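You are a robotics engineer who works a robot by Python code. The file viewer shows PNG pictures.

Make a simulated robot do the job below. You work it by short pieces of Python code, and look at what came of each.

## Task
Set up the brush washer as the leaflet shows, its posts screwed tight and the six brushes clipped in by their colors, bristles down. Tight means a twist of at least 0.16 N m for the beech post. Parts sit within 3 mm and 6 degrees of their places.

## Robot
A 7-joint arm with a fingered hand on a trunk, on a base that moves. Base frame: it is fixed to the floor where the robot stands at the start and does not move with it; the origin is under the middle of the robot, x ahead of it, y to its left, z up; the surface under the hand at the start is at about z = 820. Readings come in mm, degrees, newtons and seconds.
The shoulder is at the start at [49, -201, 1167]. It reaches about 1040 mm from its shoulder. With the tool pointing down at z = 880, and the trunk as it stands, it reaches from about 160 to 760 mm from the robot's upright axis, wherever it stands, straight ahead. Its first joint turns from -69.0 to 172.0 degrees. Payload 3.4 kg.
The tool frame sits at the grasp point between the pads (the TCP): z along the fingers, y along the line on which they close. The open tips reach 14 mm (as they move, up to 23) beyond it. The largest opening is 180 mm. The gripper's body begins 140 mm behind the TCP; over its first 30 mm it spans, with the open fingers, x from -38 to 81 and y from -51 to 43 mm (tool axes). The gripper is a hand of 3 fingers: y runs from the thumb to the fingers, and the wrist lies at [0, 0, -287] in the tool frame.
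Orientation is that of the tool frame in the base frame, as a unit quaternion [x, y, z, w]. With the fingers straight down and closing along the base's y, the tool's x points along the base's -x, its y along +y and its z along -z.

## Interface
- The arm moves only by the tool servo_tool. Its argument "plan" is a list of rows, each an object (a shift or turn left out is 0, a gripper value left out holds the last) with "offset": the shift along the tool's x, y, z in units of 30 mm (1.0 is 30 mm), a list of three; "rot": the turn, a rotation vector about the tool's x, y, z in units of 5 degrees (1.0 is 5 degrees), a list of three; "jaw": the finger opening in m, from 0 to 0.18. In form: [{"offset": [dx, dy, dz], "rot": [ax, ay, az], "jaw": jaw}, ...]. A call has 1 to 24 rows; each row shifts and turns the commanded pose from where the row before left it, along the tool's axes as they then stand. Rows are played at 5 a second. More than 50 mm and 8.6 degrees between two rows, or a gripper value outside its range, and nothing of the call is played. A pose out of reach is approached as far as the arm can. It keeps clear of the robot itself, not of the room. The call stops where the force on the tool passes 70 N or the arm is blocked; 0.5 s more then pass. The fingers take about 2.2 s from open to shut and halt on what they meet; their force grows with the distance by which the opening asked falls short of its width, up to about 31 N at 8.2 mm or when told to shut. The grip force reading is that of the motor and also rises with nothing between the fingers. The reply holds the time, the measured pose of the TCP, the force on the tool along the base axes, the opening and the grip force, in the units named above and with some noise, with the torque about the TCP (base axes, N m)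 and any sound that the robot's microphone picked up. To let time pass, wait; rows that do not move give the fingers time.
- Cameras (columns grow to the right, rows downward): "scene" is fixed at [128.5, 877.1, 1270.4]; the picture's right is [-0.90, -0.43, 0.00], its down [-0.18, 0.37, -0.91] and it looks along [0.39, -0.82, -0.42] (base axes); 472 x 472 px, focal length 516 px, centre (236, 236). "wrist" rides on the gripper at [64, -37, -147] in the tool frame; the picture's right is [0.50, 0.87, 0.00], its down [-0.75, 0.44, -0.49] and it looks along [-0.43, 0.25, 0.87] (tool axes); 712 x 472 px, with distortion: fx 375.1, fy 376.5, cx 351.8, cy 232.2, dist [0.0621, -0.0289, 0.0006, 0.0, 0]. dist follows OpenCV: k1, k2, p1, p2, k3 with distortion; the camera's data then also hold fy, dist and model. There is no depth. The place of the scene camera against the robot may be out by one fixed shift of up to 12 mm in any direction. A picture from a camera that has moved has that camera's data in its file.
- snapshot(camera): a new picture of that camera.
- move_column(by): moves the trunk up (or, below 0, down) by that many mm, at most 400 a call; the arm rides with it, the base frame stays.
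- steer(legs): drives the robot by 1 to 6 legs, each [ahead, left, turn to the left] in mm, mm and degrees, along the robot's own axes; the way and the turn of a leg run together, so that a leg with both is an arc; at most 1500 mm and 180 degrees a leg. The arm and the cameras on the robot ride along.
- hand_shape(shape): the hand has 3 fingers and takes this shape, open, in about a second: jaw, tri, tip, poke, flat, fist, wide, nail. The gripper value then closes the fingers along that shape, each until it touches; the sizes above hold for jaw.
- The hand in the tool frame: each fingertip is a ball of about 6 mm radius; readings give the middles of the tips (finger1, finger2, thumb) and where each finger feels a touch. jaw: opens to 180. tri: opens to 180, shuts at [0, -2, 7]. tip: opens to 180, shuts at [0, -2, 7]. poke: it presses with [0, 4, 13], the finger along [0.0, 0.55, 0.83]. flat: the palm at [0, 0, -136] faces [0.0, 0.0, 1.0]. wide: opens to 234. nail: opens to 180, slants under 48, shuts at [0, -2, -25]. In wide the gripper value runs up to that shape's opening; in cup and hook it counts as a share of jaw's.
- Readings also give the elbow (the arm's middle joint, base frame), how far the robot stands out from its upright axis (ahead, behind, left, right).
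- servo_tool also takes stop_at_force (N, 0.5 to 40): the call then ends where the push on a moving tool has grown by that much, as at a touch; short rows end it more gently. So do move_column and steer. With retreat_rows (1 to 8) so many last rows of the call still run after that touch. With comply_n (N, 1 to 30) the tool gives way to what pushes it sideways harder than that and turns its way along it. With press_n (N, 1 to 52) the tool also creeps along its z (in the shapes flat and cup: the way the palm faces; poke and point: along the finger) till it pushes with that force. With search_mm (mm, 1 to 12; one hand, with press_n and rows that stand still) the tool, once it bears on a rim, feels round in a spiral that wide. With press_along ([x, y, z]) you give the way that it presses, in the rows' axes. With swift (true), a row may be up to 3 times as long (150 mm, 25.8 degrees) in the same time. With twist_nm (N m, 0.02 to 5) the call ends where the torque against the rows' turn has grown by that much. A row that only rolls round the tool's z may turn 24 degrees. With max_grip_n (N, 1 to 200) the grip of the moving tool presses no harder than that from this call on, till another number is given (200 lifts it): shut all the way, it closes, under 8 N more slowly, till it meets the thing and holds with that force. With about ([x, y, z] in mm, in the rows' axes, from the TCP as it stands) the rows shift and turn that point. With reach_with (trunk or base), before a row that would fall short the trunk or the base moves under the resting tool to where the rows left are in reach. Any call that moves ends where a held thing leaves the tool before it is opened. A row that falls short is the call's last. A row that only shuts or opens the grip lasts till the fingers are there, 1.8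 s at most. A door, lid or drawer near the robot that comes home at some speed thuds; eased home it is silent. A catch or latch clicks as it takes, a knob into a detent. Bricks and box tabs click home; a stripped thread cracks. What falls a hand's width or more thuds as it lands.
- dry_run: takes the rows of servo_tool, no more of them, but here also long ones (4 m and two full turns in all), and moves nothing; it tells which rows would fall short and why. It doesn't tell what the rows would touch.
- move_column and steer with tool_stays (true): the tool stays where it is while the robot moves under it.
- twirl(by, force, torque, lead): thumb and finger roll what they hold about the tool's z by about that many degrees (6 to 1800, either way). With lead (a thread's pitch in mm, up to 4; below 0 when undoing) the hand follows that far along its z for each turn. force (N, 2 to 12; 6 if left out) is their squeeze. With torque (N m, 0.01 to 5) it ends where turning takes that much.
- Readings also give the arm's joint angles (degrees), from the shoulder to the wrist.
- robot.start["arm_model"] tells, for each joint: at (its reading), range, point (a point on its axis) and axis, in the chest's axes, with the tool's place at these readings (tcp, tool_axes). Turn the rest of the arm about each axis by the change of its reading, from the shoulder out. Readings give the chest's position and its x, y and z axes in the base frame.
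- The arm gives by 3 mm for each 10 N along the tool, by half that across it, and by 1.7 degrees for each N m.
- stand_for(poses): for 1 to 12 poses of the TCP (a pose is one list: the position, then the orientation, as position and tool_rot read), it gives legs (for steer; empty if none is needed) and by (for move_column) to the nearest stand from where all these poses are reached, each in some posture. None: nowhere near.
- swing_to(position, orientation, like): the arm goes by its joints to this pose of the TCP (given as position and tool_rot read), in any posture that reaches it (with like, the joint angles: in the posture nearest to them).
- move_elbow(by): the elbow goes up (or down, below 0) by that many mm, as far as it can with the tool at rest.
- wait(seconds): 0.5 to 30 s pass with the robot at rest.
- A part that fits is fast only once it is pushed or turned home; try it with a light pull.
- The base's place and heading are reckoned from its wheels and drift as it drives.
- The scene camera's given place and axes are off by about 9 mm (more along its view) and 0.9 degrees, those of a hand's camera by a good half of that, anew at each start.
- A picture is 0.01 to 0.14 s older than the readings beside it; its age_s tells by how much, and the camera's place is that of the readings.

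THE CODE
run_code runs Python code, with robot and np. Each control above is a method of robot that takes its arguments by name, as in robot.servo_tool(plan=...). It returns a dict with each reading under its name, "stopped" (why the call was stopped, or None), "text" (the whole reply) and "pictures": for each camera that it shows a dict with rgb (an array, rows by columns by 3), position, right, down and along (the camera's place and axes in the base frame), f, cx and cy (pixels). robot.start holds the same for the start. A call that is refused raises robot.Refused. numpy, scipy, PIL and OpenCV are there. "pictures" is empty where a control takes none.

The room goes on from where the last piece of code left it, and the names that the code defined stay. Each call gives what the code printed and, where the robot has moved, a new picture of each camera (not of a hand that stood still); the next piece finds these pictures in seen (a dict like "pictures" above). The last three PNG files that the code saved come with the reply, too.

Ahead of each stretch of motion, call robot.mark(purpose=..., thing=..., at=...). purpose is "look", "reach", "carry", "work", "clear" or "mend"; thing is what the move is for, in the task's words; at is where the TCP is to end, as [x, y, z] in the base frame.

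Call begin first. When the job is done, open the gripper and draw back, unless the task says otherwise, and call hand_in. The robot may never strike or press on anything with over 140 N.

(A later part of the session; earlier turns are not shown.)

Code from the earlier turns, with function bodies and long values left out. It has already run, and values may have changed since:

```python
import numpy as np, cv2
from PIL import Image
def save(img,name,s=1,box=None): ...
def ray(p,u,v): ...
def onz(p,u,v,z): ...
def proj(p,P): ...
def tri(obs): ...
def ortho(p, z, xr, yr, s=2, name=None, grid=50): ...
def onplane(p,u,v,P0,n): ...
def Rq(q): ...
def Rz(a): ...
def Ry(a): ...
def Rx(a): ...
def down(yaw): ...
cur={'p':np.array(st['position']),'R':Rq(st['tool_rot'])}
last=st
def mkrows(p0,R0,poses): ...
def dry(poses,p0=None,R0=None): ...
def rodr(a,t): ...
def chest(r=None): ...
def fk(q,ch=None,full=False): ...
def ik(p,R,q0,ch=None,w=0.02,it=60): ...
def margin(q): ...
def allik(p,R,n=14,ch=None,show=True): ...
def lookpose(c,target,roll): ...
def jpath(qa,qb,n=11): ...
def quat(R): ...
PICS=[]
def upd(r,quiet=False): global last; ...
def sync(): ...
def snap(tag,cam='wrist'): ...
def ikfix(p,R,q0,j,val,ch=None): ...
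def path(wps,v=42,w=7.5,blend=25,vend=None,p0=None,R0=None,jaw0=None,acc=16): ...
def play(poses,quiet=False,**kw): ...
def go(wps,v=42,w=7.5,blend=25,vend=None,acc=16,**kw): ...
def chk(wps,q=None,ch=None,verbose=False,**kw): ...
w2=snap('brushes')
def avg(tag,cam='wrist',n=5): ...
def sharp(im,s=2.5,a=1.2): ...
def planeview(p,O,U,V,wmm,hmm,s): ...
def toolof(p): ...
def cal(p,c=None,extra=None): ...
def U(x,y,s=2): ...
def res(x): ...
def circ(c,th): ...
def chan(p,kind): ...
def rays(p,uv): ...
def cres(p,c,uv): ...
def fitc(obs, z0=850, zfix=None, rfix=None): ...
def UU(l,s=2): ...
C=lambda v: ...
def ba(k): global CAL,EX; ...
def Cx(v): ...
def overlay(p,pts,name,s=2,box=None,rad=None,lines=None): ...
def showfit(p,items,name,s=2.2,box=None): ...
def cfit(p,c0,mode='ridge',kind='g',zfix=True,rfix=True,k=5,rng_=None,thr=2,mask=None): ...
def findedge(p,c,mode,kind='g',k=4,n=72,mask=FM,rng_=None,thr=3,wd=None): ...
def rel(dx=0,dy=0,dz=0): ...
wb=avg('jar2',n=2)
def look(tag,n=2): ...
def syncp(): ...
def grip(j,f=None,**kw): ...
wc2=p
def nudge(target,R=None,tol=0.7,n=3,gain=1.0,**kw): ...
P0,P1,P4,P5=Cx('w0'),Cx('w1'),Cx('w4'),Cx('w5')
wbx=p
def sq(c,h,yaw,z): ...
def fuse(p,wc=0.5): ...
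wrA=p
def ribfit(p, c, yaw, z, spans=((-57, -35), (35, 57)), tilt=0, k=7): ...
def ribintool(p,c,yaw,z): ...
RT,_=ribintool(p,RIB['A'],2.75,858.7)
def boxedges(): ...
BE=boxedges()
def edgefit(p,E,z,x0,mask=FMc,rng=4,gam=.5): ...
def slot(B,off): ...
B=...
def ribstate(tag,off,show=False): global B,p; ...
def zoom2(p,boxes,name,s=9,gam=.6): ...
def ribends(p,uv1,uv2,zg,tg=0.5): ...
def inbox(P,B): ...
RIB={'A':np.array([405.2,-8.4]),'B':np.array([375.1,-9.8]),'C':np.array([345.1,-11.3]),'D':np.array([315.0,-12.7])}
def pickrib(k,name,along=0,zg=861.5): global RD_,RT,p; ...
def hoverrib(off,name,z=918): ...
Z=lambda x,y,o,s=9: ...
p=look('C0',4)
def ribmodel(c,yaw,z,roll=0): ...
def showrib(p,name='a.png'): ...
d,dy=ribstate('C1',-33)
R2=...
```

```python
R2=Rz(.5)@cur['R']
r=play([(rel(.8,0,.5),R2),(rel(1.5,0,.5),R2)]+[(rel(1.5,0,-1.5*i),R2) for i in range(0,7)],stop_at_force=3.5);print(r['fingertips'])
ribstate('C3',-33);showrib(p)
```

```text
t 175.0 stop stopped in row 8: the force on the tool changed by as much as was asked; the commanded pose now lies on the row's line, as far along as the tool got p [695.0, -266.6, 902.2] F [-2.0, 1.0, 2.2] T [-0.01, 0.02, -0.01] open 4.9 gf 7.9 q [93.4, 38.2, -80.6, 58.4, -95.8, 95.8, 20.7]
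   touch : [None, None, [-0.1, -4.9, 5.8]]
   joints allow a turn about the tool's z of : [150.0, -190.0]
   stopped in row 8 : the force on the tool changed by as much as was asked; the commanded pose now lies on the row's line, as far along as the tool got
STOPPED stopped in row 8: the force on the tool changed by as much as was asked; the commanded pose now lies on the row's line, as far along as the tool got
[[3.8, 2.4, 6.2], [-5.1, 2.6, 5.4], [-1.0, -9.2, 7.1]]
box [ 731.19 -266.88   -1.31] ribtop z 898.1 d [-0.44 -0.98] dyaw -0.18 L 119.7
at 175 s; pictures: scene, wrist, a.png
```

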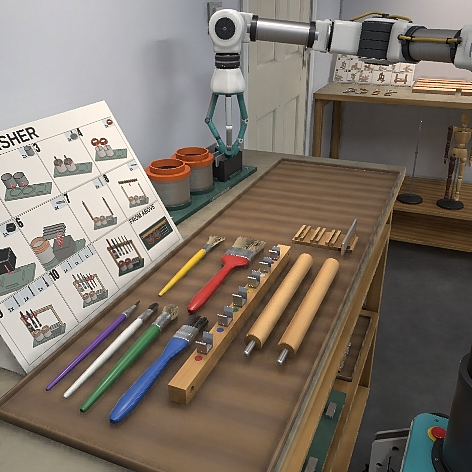

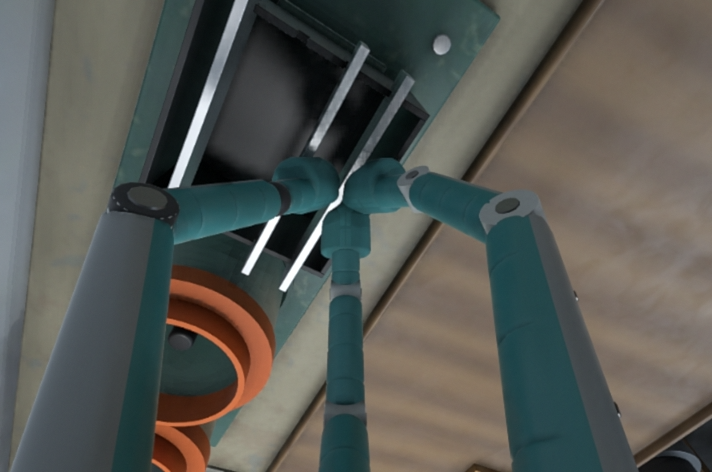

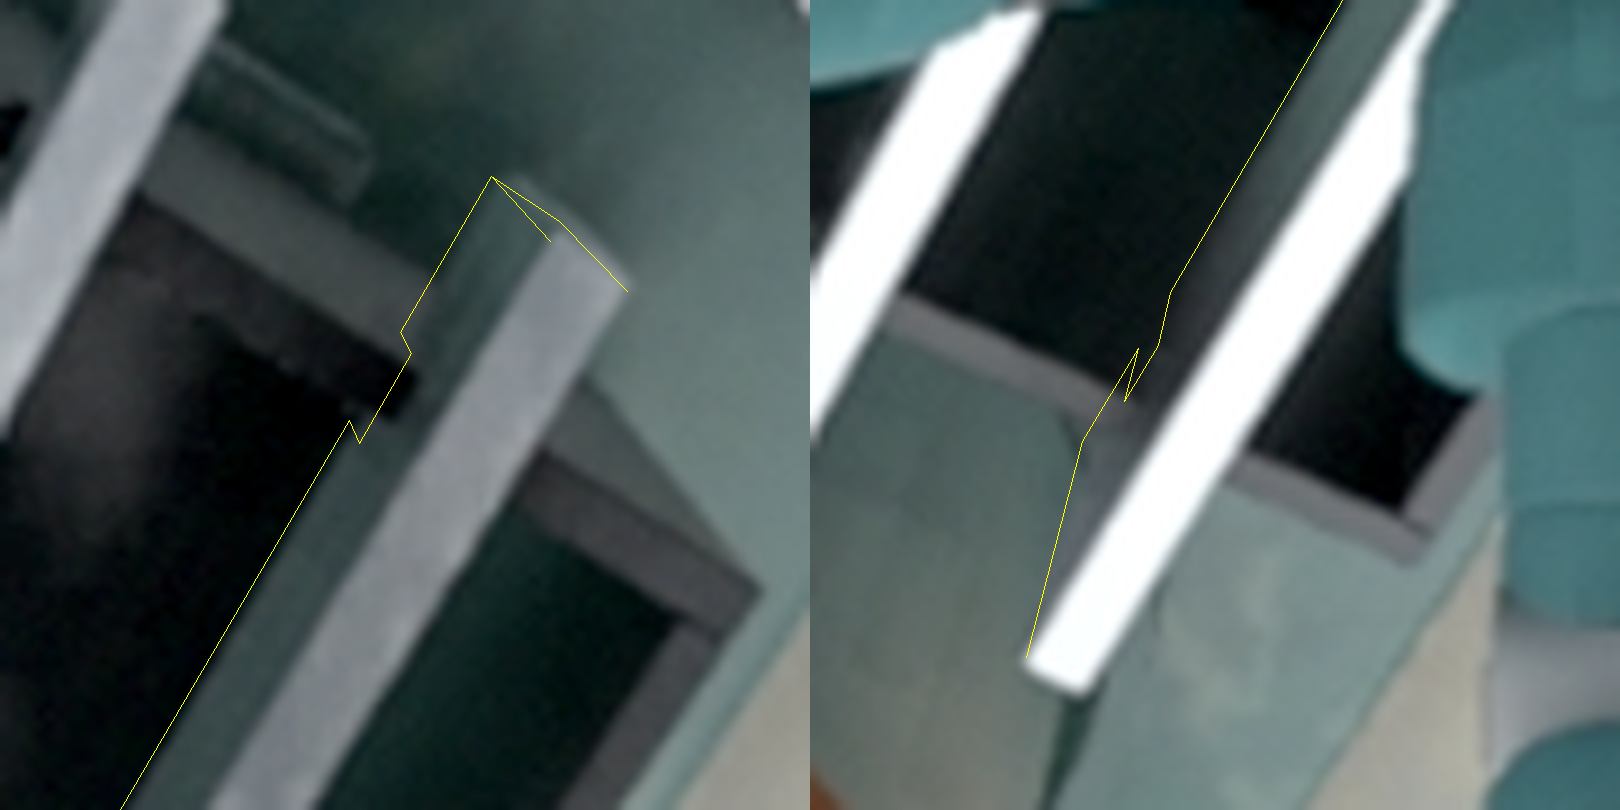

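```python
robot.mark(purpose='clear',thing='third rib',at=[695,-267,935])
r=grip(15)
def pickrib2(k,name):
    global p,RT
    g=RIB[k]+Rz(2.75)[:2,:2]@np.array([-3.0,0]);c0=cur['p']
    robot.mark(purpose='reach',thing=name,at=[g[0],g[1],861.5])
    ps=path([((c0[0],c0[1],935),down(89)),((620,-235,945),down(89)),((g[0]+35,g[1]-25,925),down(92.75)),((g[0],g[1],886),down(92.75))],blend=15)
    play([(x[0],x[1],None if i<4 else 24) for i,x in enumerate(ps)])
    p=look('rib'+k,1);rc,ry,L,n=ribfit(p,RIB[k],2.75,858.7,spans=((-57,-35),(42,57)));print(rc,ry,L,n)
    g=rc+Rz(2.75)[:2,:2]@np.array([-2.3,0]);cur['p']=p['tp'].copy()
    r=go([((g[0],g[1],879),None),((g[0],g[1],861.5),None)],v=6,acc=6,blend=2,stop_at_force=4)
    if r['stopped']: return False
    r=grip(0,8)
    p=look('rib held',1);c2,y2,L,n=ribfit(p,rc,2.75,858.7);RT=p['Rt'].T@(np.r_[c2,858.7]-p['tp']);print('in tool',RT,y2,L)
    return r['gripper_force']>5
if pickrib2('D','fourth rib'):
    d,dy=hoverrib(11,'fourth rib',z=923);showrib(p)
```

```text
t 176.3 stop None p [694.5, -266.2, 901.7] F [-0.8, -0.3, -1.4] T [0.0, -0.02, -0.02] open 14.7 gf 0.0 q [93.3, 38.4, -80.6, 58.8, -95.8, 95.8, 20.9]
   mean force : [-0.52, -0.24, 0.65]
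   joints allow a turn about the tool's z of : [150.0, -190.0]
  err [-0.5  0.4 -0.5] [0. 0. 0.] rows 1
  tips [[11.1, 7.2, 6.3], [-11.0, 5.5, 6.7], [-0.3, -12.6, 6.6]]
t 179.9 stop None p [312.3, -12.4, 887.5] F [0.1, 0.7, 0.6] T [0.01, -0.01, -0.01] open 24.6 gf 0.0 q [89.9, 27.6, -82.8, 128.0, -91.2, 96.9, 97.6]
   joints allow a turn about the tool's z of : [70.0, -260.0]
  err [0.3  0.44 1.5 ] [-0.16 -0.   -0.24] rows 15
[315.48 -12.5 ] 2.73 118.5 19
t 181.5 stop None p [312.6, -9.8, 859.9] F [-0.2, 0.2, -0.2] T [-0.03, 0.02, 0.0] open 24.6 gf 0.1 q [87.4, 27.6, -85.0, 127.6, -95.1, 95.5, 97.0]
   joints allow a turn about the tool's z of : [80.0, -260.0]
  err [-0.59  2.81 -1.6 ] [-0.08  0.08 -0.24] rows 5
t 182.9 stop None p [312.5, -9.8, 860.0] F [-1.0, -0.7, 0.3] T [-0.03, 0.02, 0.02] open 2.7 gf 8.0 q [87.4, 27.6, -85.0, 127.6, -95.1, 95.5, 97.0]
   mean force : [0.08, 0.05, 0.16]
   touch : [[3.9, 0.9, 6.9], [-3.1, 0.9, 8.6], [0.0, -5.2, 6.8]]
   joints allow a turn about the tool's z of : [80.0, -260.0]
  err [-0.69  2.81 -1.5 ] [-0.08  0.08 -0.24] rows 1
  tips [[6.5, 4.0, 6.7], [-4.3, 3.7, 7.8], [0.5, -9.5, 8.8]]
in tool [ 2.32 -3.15  1.15] 2.73 118.5
t 186.7 stop None p [738.6, -264.6, 919.9] F [0.6, 0.3, -0.4] T [0.03, 0.02, -0.02] open 3.0 gf 8.0 q [95.4, 30.5, -79.2, 43.6, -98.3, 97.0, 13.7]
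   touch : [None, [-2.5, 0.4, 6.4], [0.4, -5.6, 7.5]]
   joints allow a turn about the tool's z of : [160.0, -180.0]
  err [-0.29  0.35 -3.1 ] [-0.08 -0.08  0.07] rows 16
box [ 731.22 -266.82   -1.08] ribtop z 919.0 d [ 0.3  -0.89] dyaw -0.64 L 120.4
at 187 s; pictures: scene, wrist, a.png
```

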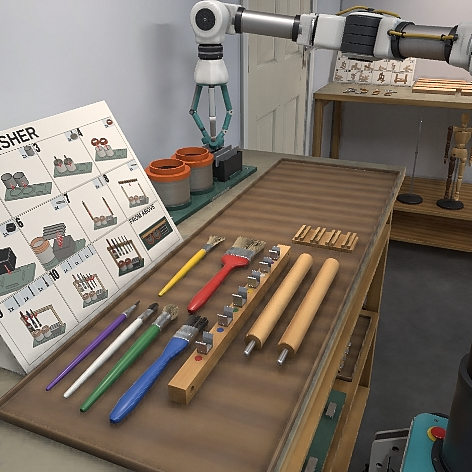

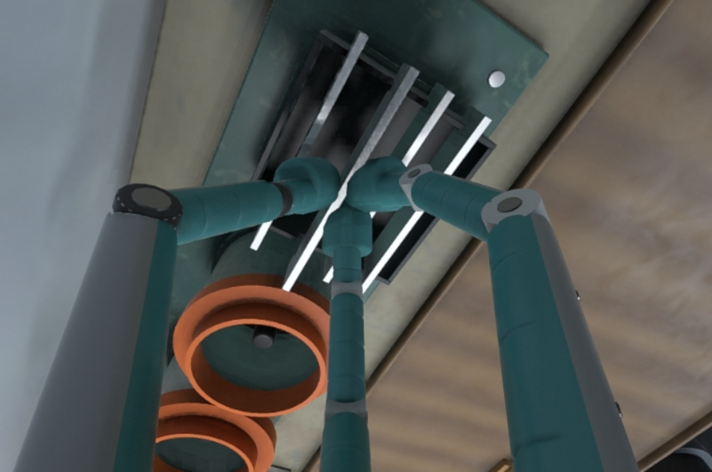

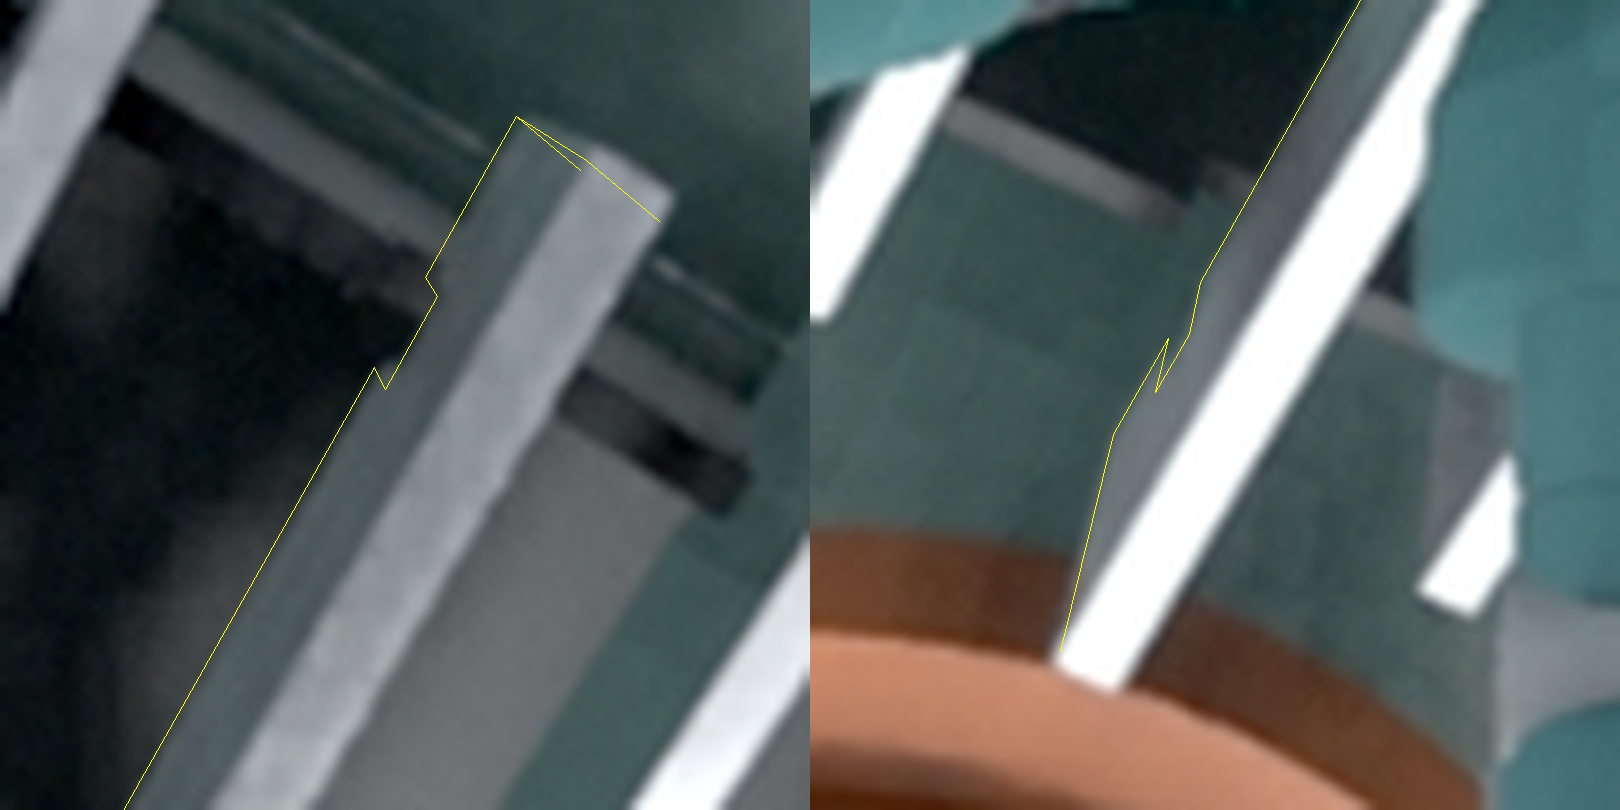

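```python
R2=Rz(-.3)@cur['R']
play([(rel(.3,-.5,-4),R2),(rel(.3,-.5,-7),R2),(rel(.3,-.5,-7),R2)])
d,dy=ribstate('D1',11)
if np.abs(d).max()<2.5:
    R2=Rz(dy+.3)@cur['R']
    r=play([(rel(d[0]*.9+.2,d[1]*.9+.3,-2.5*i),R2) for i in range(0,9)],stop_at_force=3);print(r['fingertips'])
    ribstate('D2',11);showrib(p)
```

```text
t 187.7 stop None p [740.9, -263.7, 911.7] F [-0.6, 0.2, 0.3] T [0.04, 0.0, -0.01] open 3.0 gf 7.9 q [94.8, 30.6, -79.3, 43.7, -98.4, 96.3, 13.8]
   touch : [None, [-2.1, 0.9, 7.4], [-0.3, -5.5, 6.9]]
   joints allow a turn about the tool's z of : [160.0, -180.0]
  err [ 1.71  1.75 -4.3 ] [-0.08 -0.08  0.37] rows 3
box [ 732.02 -266.44   -0.9 ] ribtop z 911.4 d [-0.04 -0.98] dyaw -0.47 L 120.6
t 190.0 stop stopped in row 9: the force on the tool changed by as much as was asked; the commanded pose now lies on the row's line, as far along as the tool got p [740.1, -265.1, 899.9] F [0.5, 0.0, 0.5] T [-0.03, 0.03, 0.02] open 3.0 gf 7.9 q [93.8, 30.7, -79.4, 43.6, -98.5, 95.3, 14.1]
   touch : [None, [-2.2, 1.0, 7.0], [0.2, -4.1, 7.3]]
   joints allow a turn about the tool's z of : [160.0, -180.0]
   stopped in row 9 : the force on the tool changed by as much as was asked; the commanded pose now lies on the row's line, as far along as the tool got
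STOPPED stopped in row 9: the force on the tool changed by as much as was asked; the commanded pose now lies on the row's line, as far along as the tool got
[[4.3, 3.0, 7.1], [-4.7, 3.8, 7.6], [0.2, -7.9, 6.6]]
box [ 731.36 -266.56   -0.91] ribtop z 898.5 d [-0.01  0.09] dyaw 0.41 L 119.3
at 190 s; pictures: scene, wrist, a.png
```

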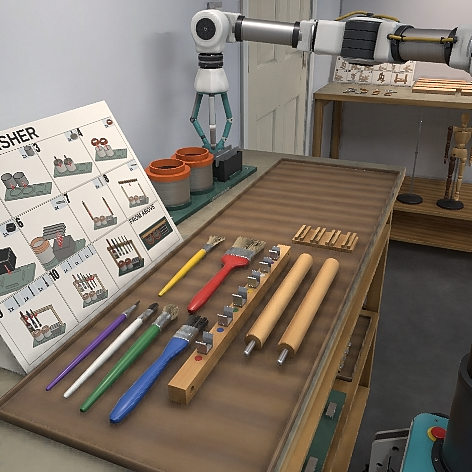

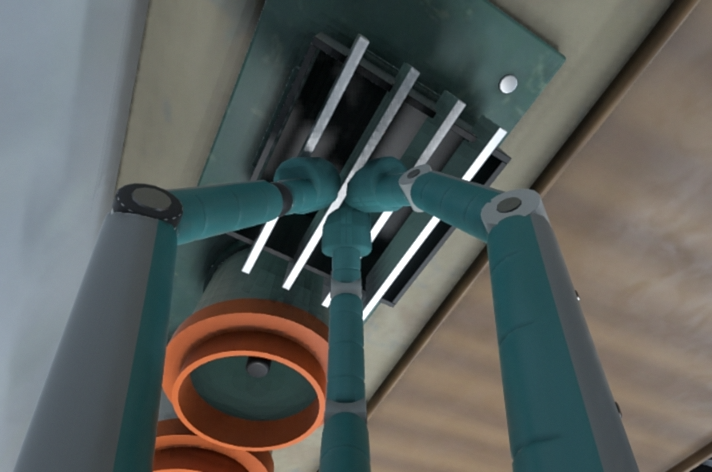

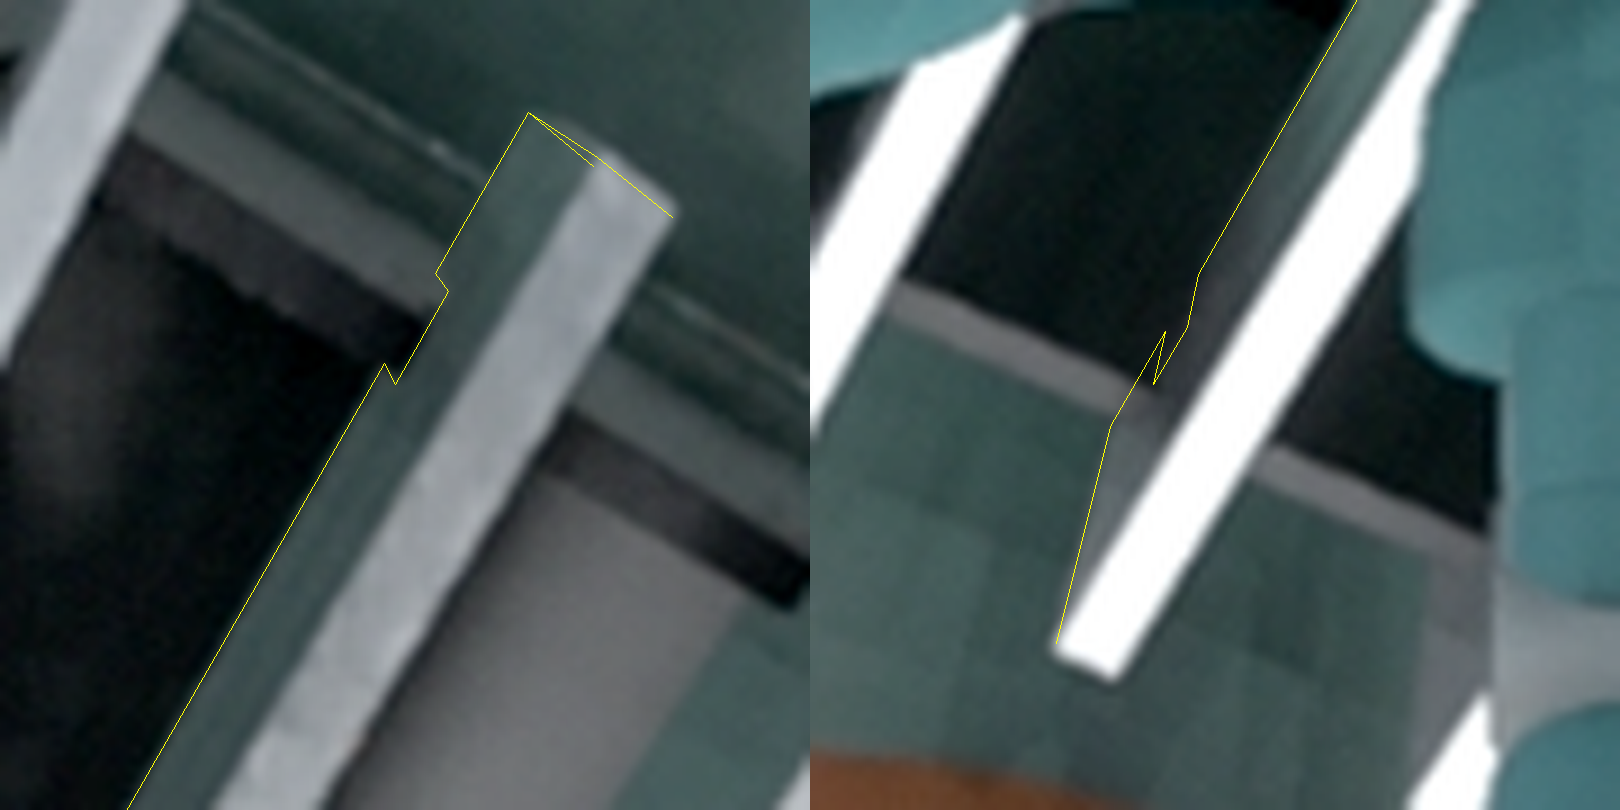

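```python
robot.mark(purpose='clear',thing='fourth rib',at=[735,-266,950])
r=grip(14)
c0=cur['p'];ps=path([((c0[0],c0[1],925),None),((c0[0]-25,c0[1]+5,960),None)],blend=10,v=25)
play([(x[0],x[1],None if i<2 else 60) for i,x in enumerate(ps)])
p=look('ribs done',3);wrd=p;save(p['rgb'],'a.png',2.2)
s5=avg('scene5','scene',4);save(sharp(np.clip((cv2.resize(s5['rgb'][220:472,270:472],None,fx=5,fy=5,interpolation=cv2.INTER_CUBIC)/255.)**.7*280,0,255),4,.6),'b.png')
save(np.clip((wb['rgb'][0:150,420:712]/255.)**.7*280,0,255),'c.png',5)
```

```text
t 191.5 stop None p [739.2, -265.0, 900.2] F [0.0, 0.5, 0.2] T [-0.02, 0.0, 0.02] open 14.4 gf 0.1 q [93.7, 30.7, -79.4, 43.8, -98.5, 95.3, 14.2]
   mean force : [-0.29, -0.03, 0.58]
   joints allow a turn about the tool's z of : [160.0, -180.0]
  err [-0.9  0.1  0.3] [0. 0. 0.] rows 1
  tips [[12.1, 7.1, 6.8], [-10.4, 7.3, 7.0], [-0.1, -12.9, 6.7]]
t 192.8 stop None p [715.1, -259.3, 959.3] F [0.3, -0.4, -0.4] T [0.03, -0.01, -0.02] open 59.5 gf 0.1 q [97.8, 34.0, -78.5, 51.4, -97.1, 100.9, 18.7]
   joints allow a turn about the tool's z of : [150.0, -190.0]
  err [ 0.   0.8 -0.7] [ 0.08 -0.08  0.  ] rows 4
at 193 s; pictures: scene, wrist, a.png, b.png, c.png
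```

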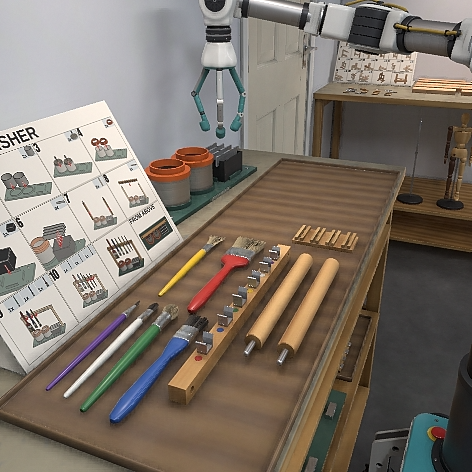

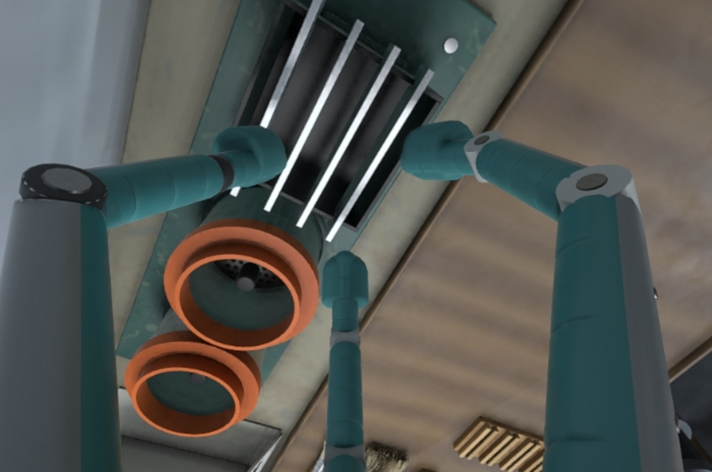

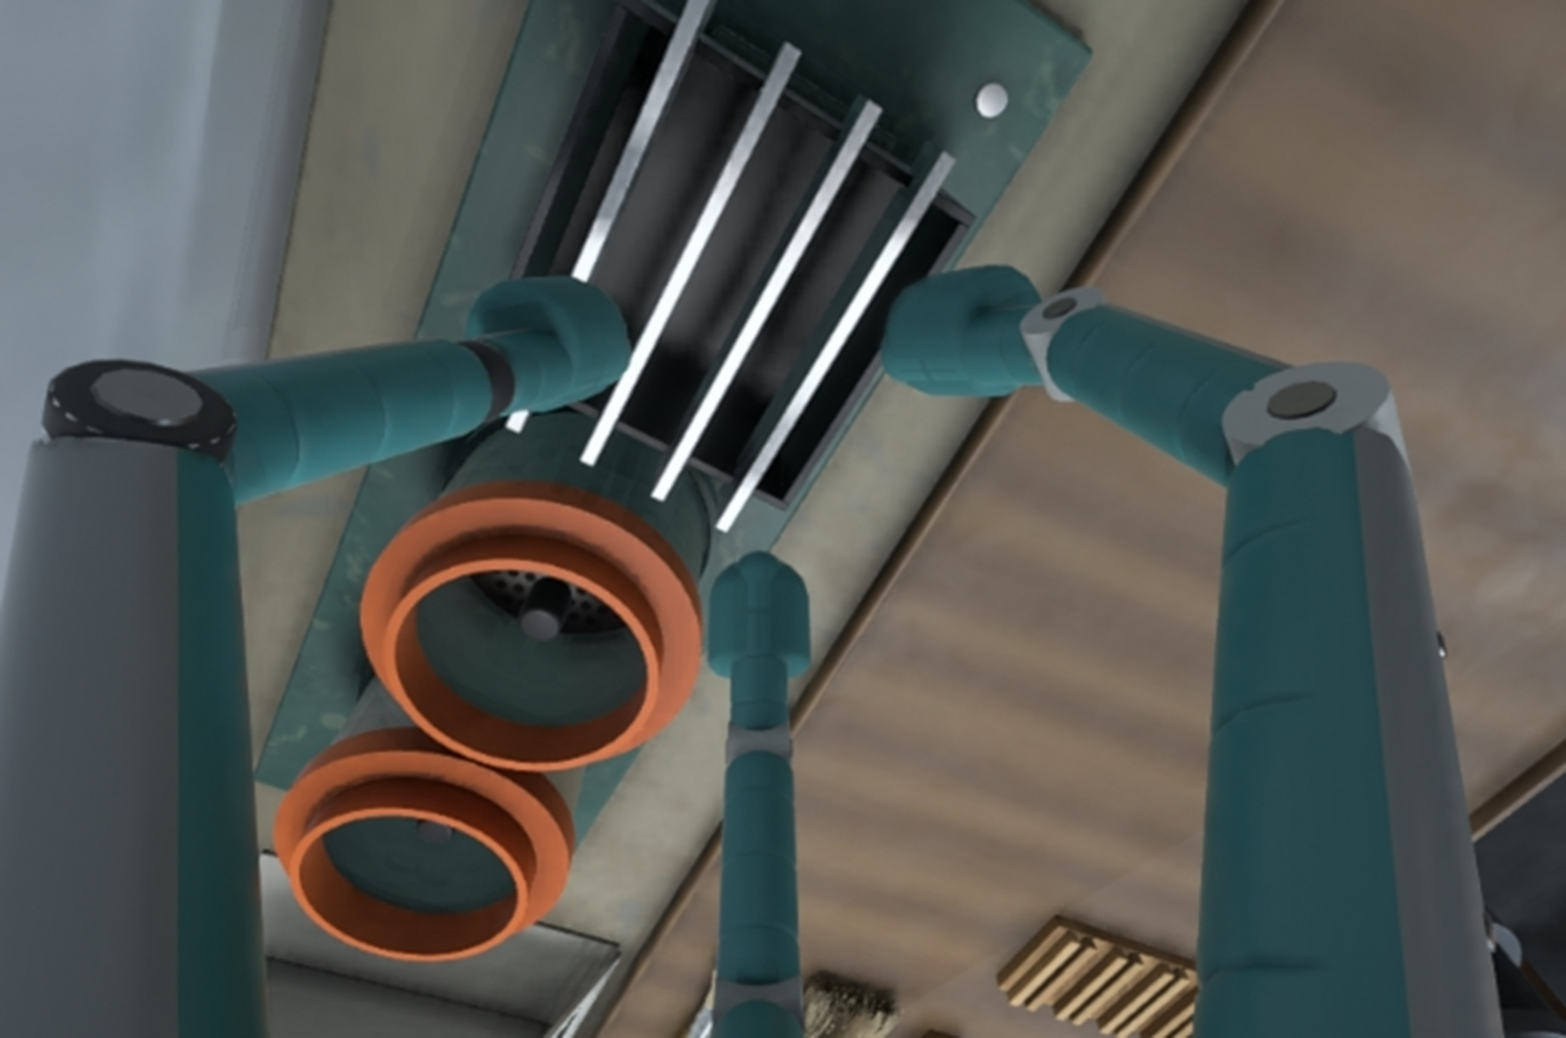

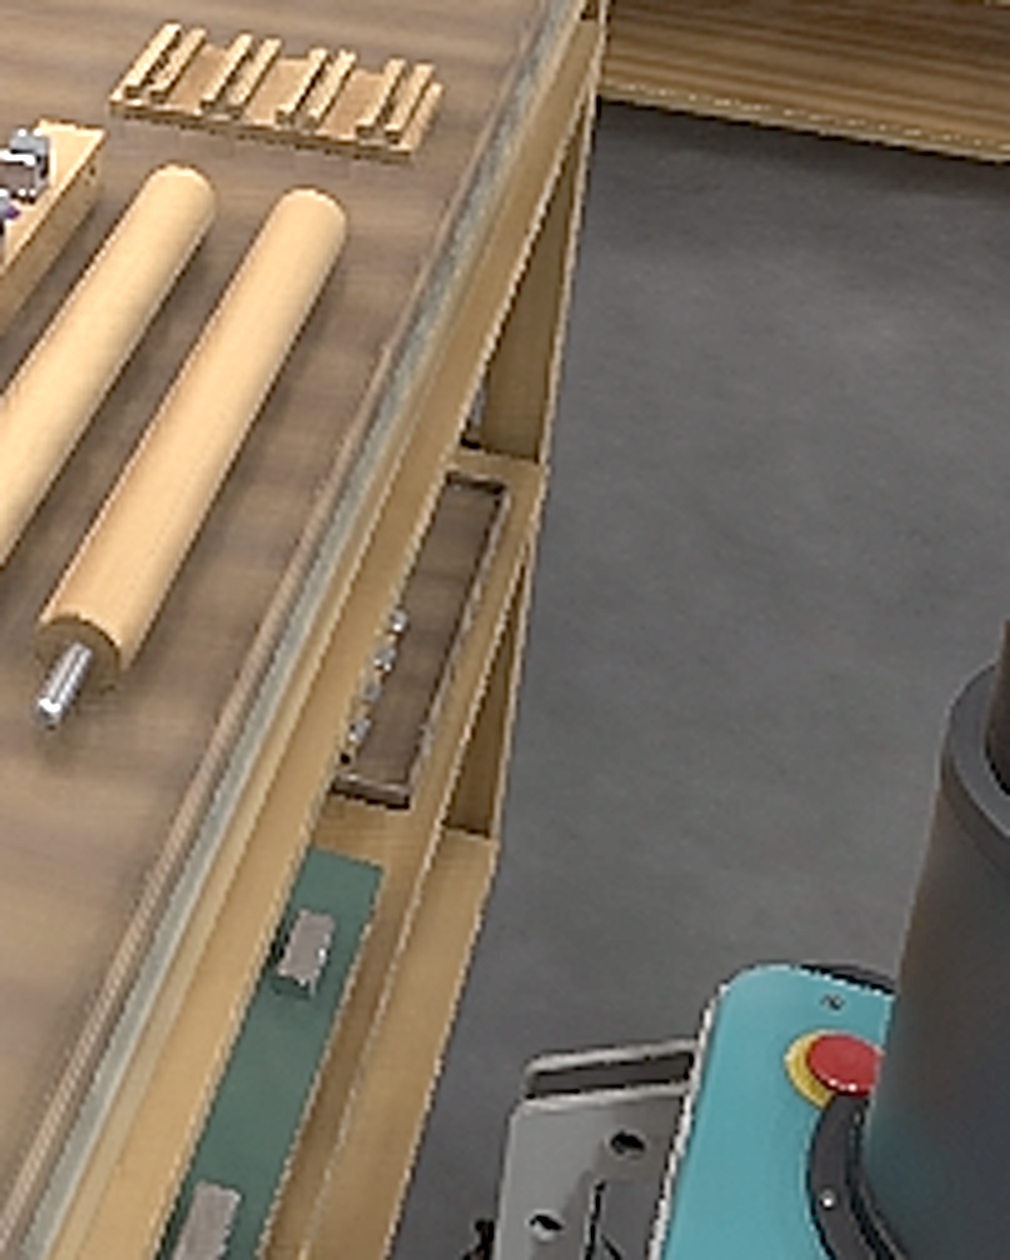

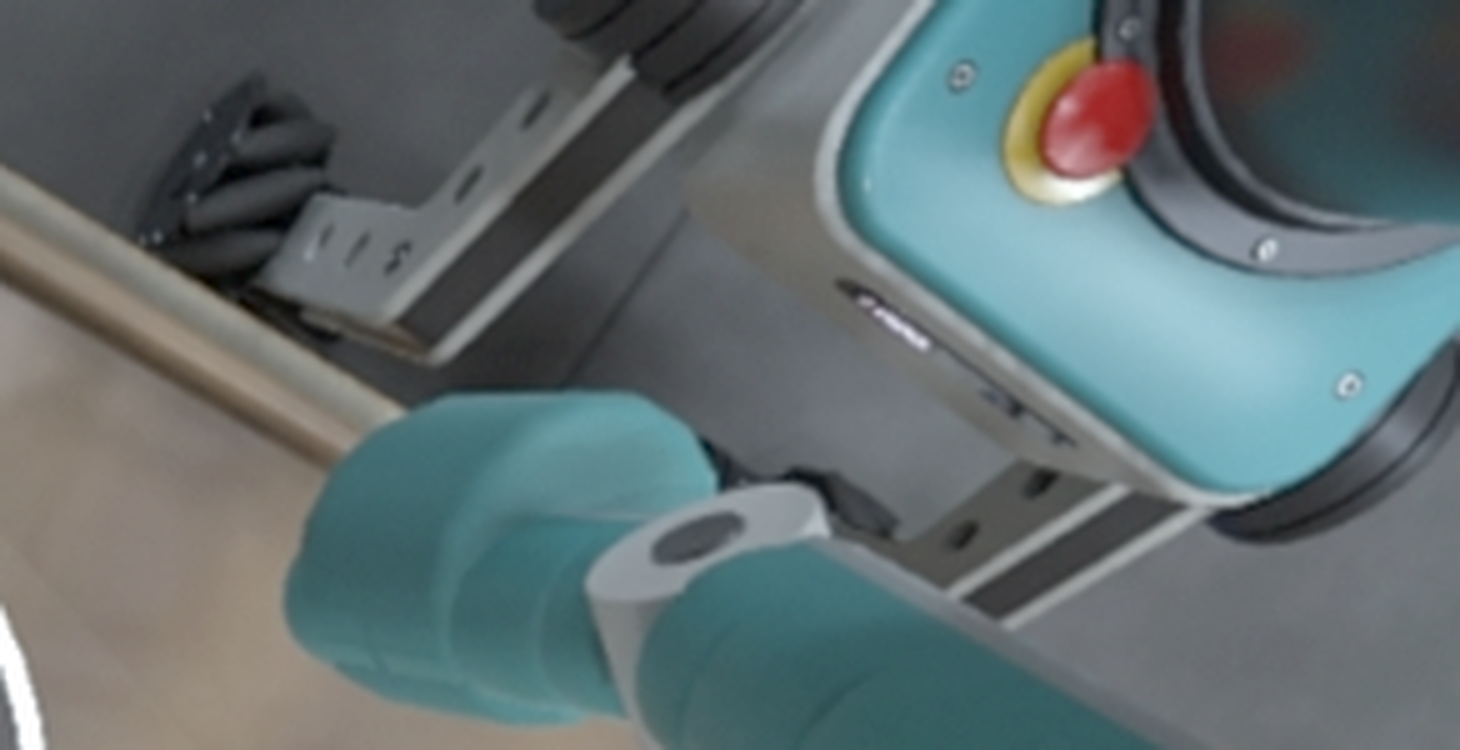

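```python
B,_=edgefit(wrd,BE,888.4,B,mask=None)
for off in(-33,-11,11,33):
    c2,y2,L,n=ribfit(wrd,slot(B,off),B[2],898.5,spans=((-45,-10),(35,57)));print(off,inbox(np.r_[c2,0],B),round(y2-B[2],2),L)
print('studs')
wrim2=[q for q in PICS if q['tag']=='rim2 over'][-1];wB=[q for q in PICS if q['tag']=='B2b'][-1]
print(tri([(P5,*U(507,552)),(P0,*U(359,617,2.2)),(cal(wrim2),*U(69,79,2.2)),(cal(wB),386,9)]))
print(tri([(P4,*U(712,645)),(P1,*U(415,736)),(wbx,*U(457,901,2.2))]))
print('posts')
P2=Cx('w2')
print('hole1',tri([(P1,*U(1122,525)),(wrA,*U(676,688,2.2)),(wbx,*U(1388,72,2.2))]))
ortho(P2,839,(280,460),(60,500),3.6,'a.png',grid=20)
for P in ((772,-343,1100),(778,28,1100)):
    dry([(P,down(90))]);print(robot.stand_for(poses=[list(P)+quat(down(90))])['text'])
best=0
for j4 in range(2,30,2):
    for j5 in(-90,90):
        q=np.array([100,10,-90,j4,j5,90,0]);p_,R_,pts,_=fk(q,full=True);w=p_-287*R_[:,2];print(j4,j5,round(np.linalg.norm(w-pts[1]),1),end=' | ')
```

```text
-33 [-33.01   1.02   0.  ] -0.12 118.7
-11 [-11.56   0.62   0.  ] -0.13 119.0
11 [10.94 -0.05  0.  ] -0.34 119.1
33 [33.17  1.62  0.  ] -0.04 116.5
studs
(array([ 776.03, -344.09,  846.14]), [0.68, 0.23, 0.95, 0.33])
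(array([783.41,  26.75, 844.82]), [0.26, 0.39, 0.37])
posts
hole1 (array([361.28,  99.44, 838.96]), [0.31, 0.54, 0.3])
would fall short: row 1 (row 1: joint 4 at its end (1 is at the shoulder); short by 42.0 mm and 0.0 degrees; no clear posture reaches the last pose from here; it does with the base 100.0 mm ahead and 0.0 to the left; it does with the tool turned by [0.0, -15.0, 0.0] degrees about the base axes; with reach_with the robot looks for a place from which the rows are in reach)
fingertips at the last pose, as now bent (base frame): [[754.0, -375.0, 1092.0], [754.0, -313.0, 1092.0], [808.0, -344.0, 1092.0]]
legs: [[0.0, -225.0, 0.0], [0.0, 0.0, 90.0]]
by: 100.0
would fall short: row 1 (row 1: joint 4 at its end (1 is at the shoulder); short by 101.0 mm and 0.0 degrees; no clear posture reaches the last pose from here; it does with the base 100.0 mm ahead and 0.0 to the left and the trunk moved by 150.0; it does with the tool turned by [0.0, -30.0, 0.0] degrees about the base axes; with reach_with the robot looks for a place from which the rows are in reach)
fingertips at the last pose, as now bent (base frame): [[760.0, -4.0, 1093.0], [760.0, 58.0, 1093.0], [814.0, 27.0, 1093.0]]
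legs: [[0.0, 0.0, 90.0]]
by: 100.0
2 -90 742.8 | 2 90 745.2 | 4 -90 742.4 | 4 90 747.2 | 6 -90 741.8 | 6 90 749.0 | 8 -90 740.9 | 8 90 750.5 | 10 -90 739.8 | 10 90 751.8 | 12 -90 738.5 | 12 90 752.8 | 14 -90 736.9 | 14 90 753.7 | 16 -90 735.1 | 16 90 754.3 | 18 -90 733.1 | 18 90 754.6 | 20 -90 730.9 | 20 90 754.8 | 22 -90 728.5 | 22 90 754.7 | 24 -90 725.8 | 24 90 754.4 | 26 -90 722.9 | 26 90 753.8 | 28 -90 719.8 | 28 90 753.1 |
at 193 s; pictures: scene, wrist, a.png
```

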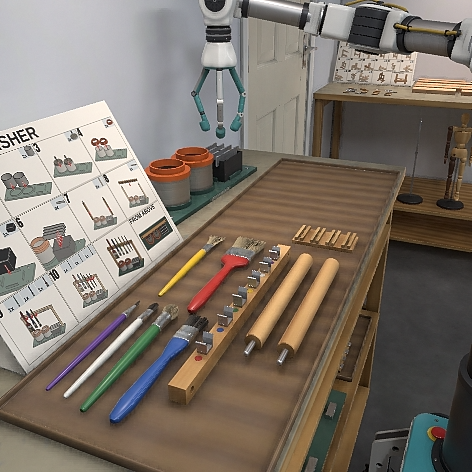

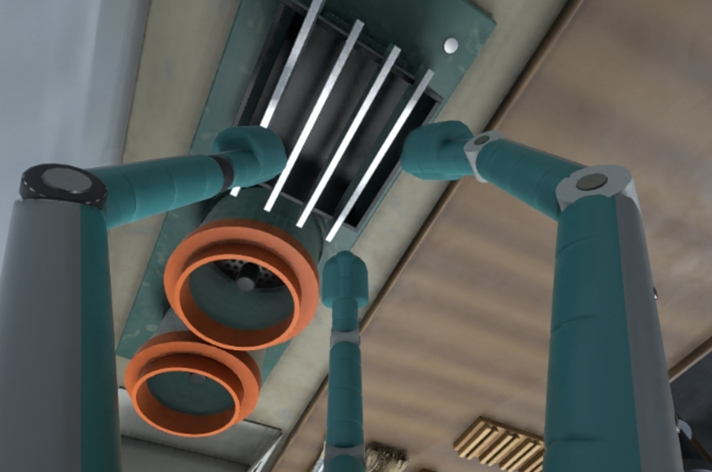

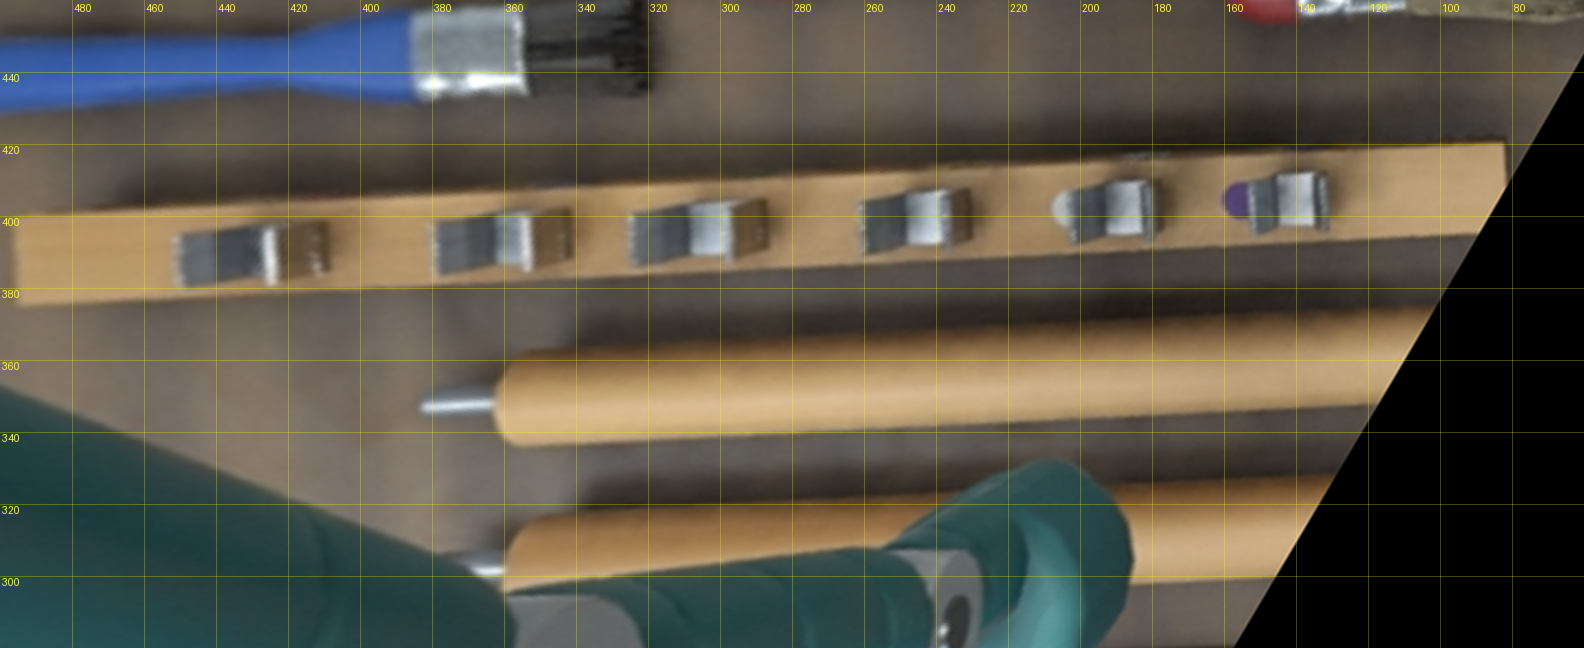

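```python
def dryt(P,R):
    r=robot.dry_run(plan=mkrows(cur['p'],cur['R'],[(P,R)]));t=r['text'].split('\n')[0];return t[:260]
for z in (1030,1090):
  for x in (745,760,775,790): print(x,z,dryt((x,-201,z),down(90)))
print(dryt((776,-344,1025),down(90)))
pb=cal(wb)
print('wheel',onz(pb,468,36,60),onz(pb,420+160/5,215/5,50),'frame end',[onz(pb,420+430/5,355/5,z) for z in(100,150,200)])
print('table edge',onz(pb,420+10/5,170/5,824),onz(pb,420+400/5,410/5,824),onz(P2,*U(1192,20),824),onz(wc2,*U(760,10),824))
```

```text
745 1030 every row is in reach
760 1030 every row is in reach
775 1030 every row is in reach
790 1030 would fall short: row 1 (row 1: joint 4 at its end (1 is at the shoulder); short by 16.0 mm and 0.0 degrees; another posture of the arm reaches the last pose; with reach_with the robot looks for a place from which the rows are in reach)
745 1090 every row is in reach
760 1090 every row is in reach
775 1090 would fall short: row 1 (row 1: joint 4 at its end (1 is at the shoulder); short by 20.0 mm and 0.0 degrees; another posture of the arm reaches the last pose; with reach_with the robot looks for a place from which the rows are in reach)
790 1090 would fall short: row 1 (row 1: joint 4 at its end (1 is at the shoulder); short by 40.0 mm and 0.0 degrees; no clear posture reaches the last pose from here; it does with the base 100.0 mm ahead and 0.0 to the left; it does with the tool turned by [0.0, -15.0
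would fall short: row 1 (row 1: joint 4 at its end (1 is at the shoulder); short by 15.0 mm and 0.0 degrees; another posture of the arm reaches the last pose; with reach_with the robot looks for a place from which the rows are in reach)
wheel [ 201.05 -186.77   60.  ] [ 231.19 -209.07   50.  ] frame end [array([219.  , -68.94, 100.  ]), array([223.33, -88.4 , 150.  ]), array([ 227.65, -107.85,  200.  ])]
table edge [ 291.44 -413.03  824.  ] [ 288.91 -349.49  824.  ] [265.03 174.1  824.  ] [ 283.39 -174.02  824.  ]
at 193 s; pictures: scene, wrist
```

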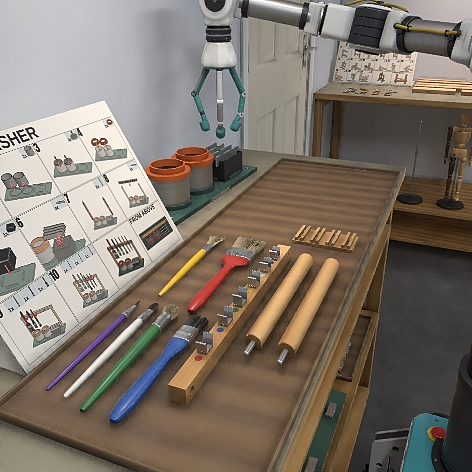

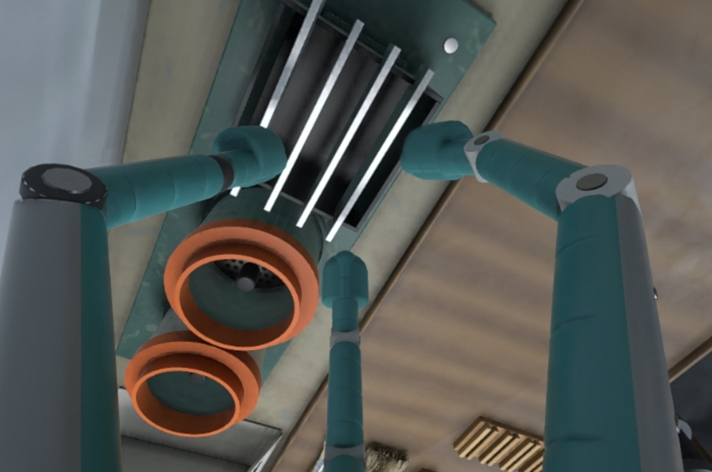

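```python
wsv1=[q for q in PICS if q['tag']=='sv1'][-1]
save(np.clip((wb['rgb'][40:472,0:260]/255.)**.7*280,0,255),'a.png',3.2)
save(np.clip((s5['rgb'][0:200,150:350]/255.)**1.2*300,0,255),'b.png',6)
save(np.clip((w2['rgb'][330:472,380:600]/255.)**.7*280,0,255),'c.png',5)
```

```text
at 193 s; pictures: a.png, b.png, c.png
```

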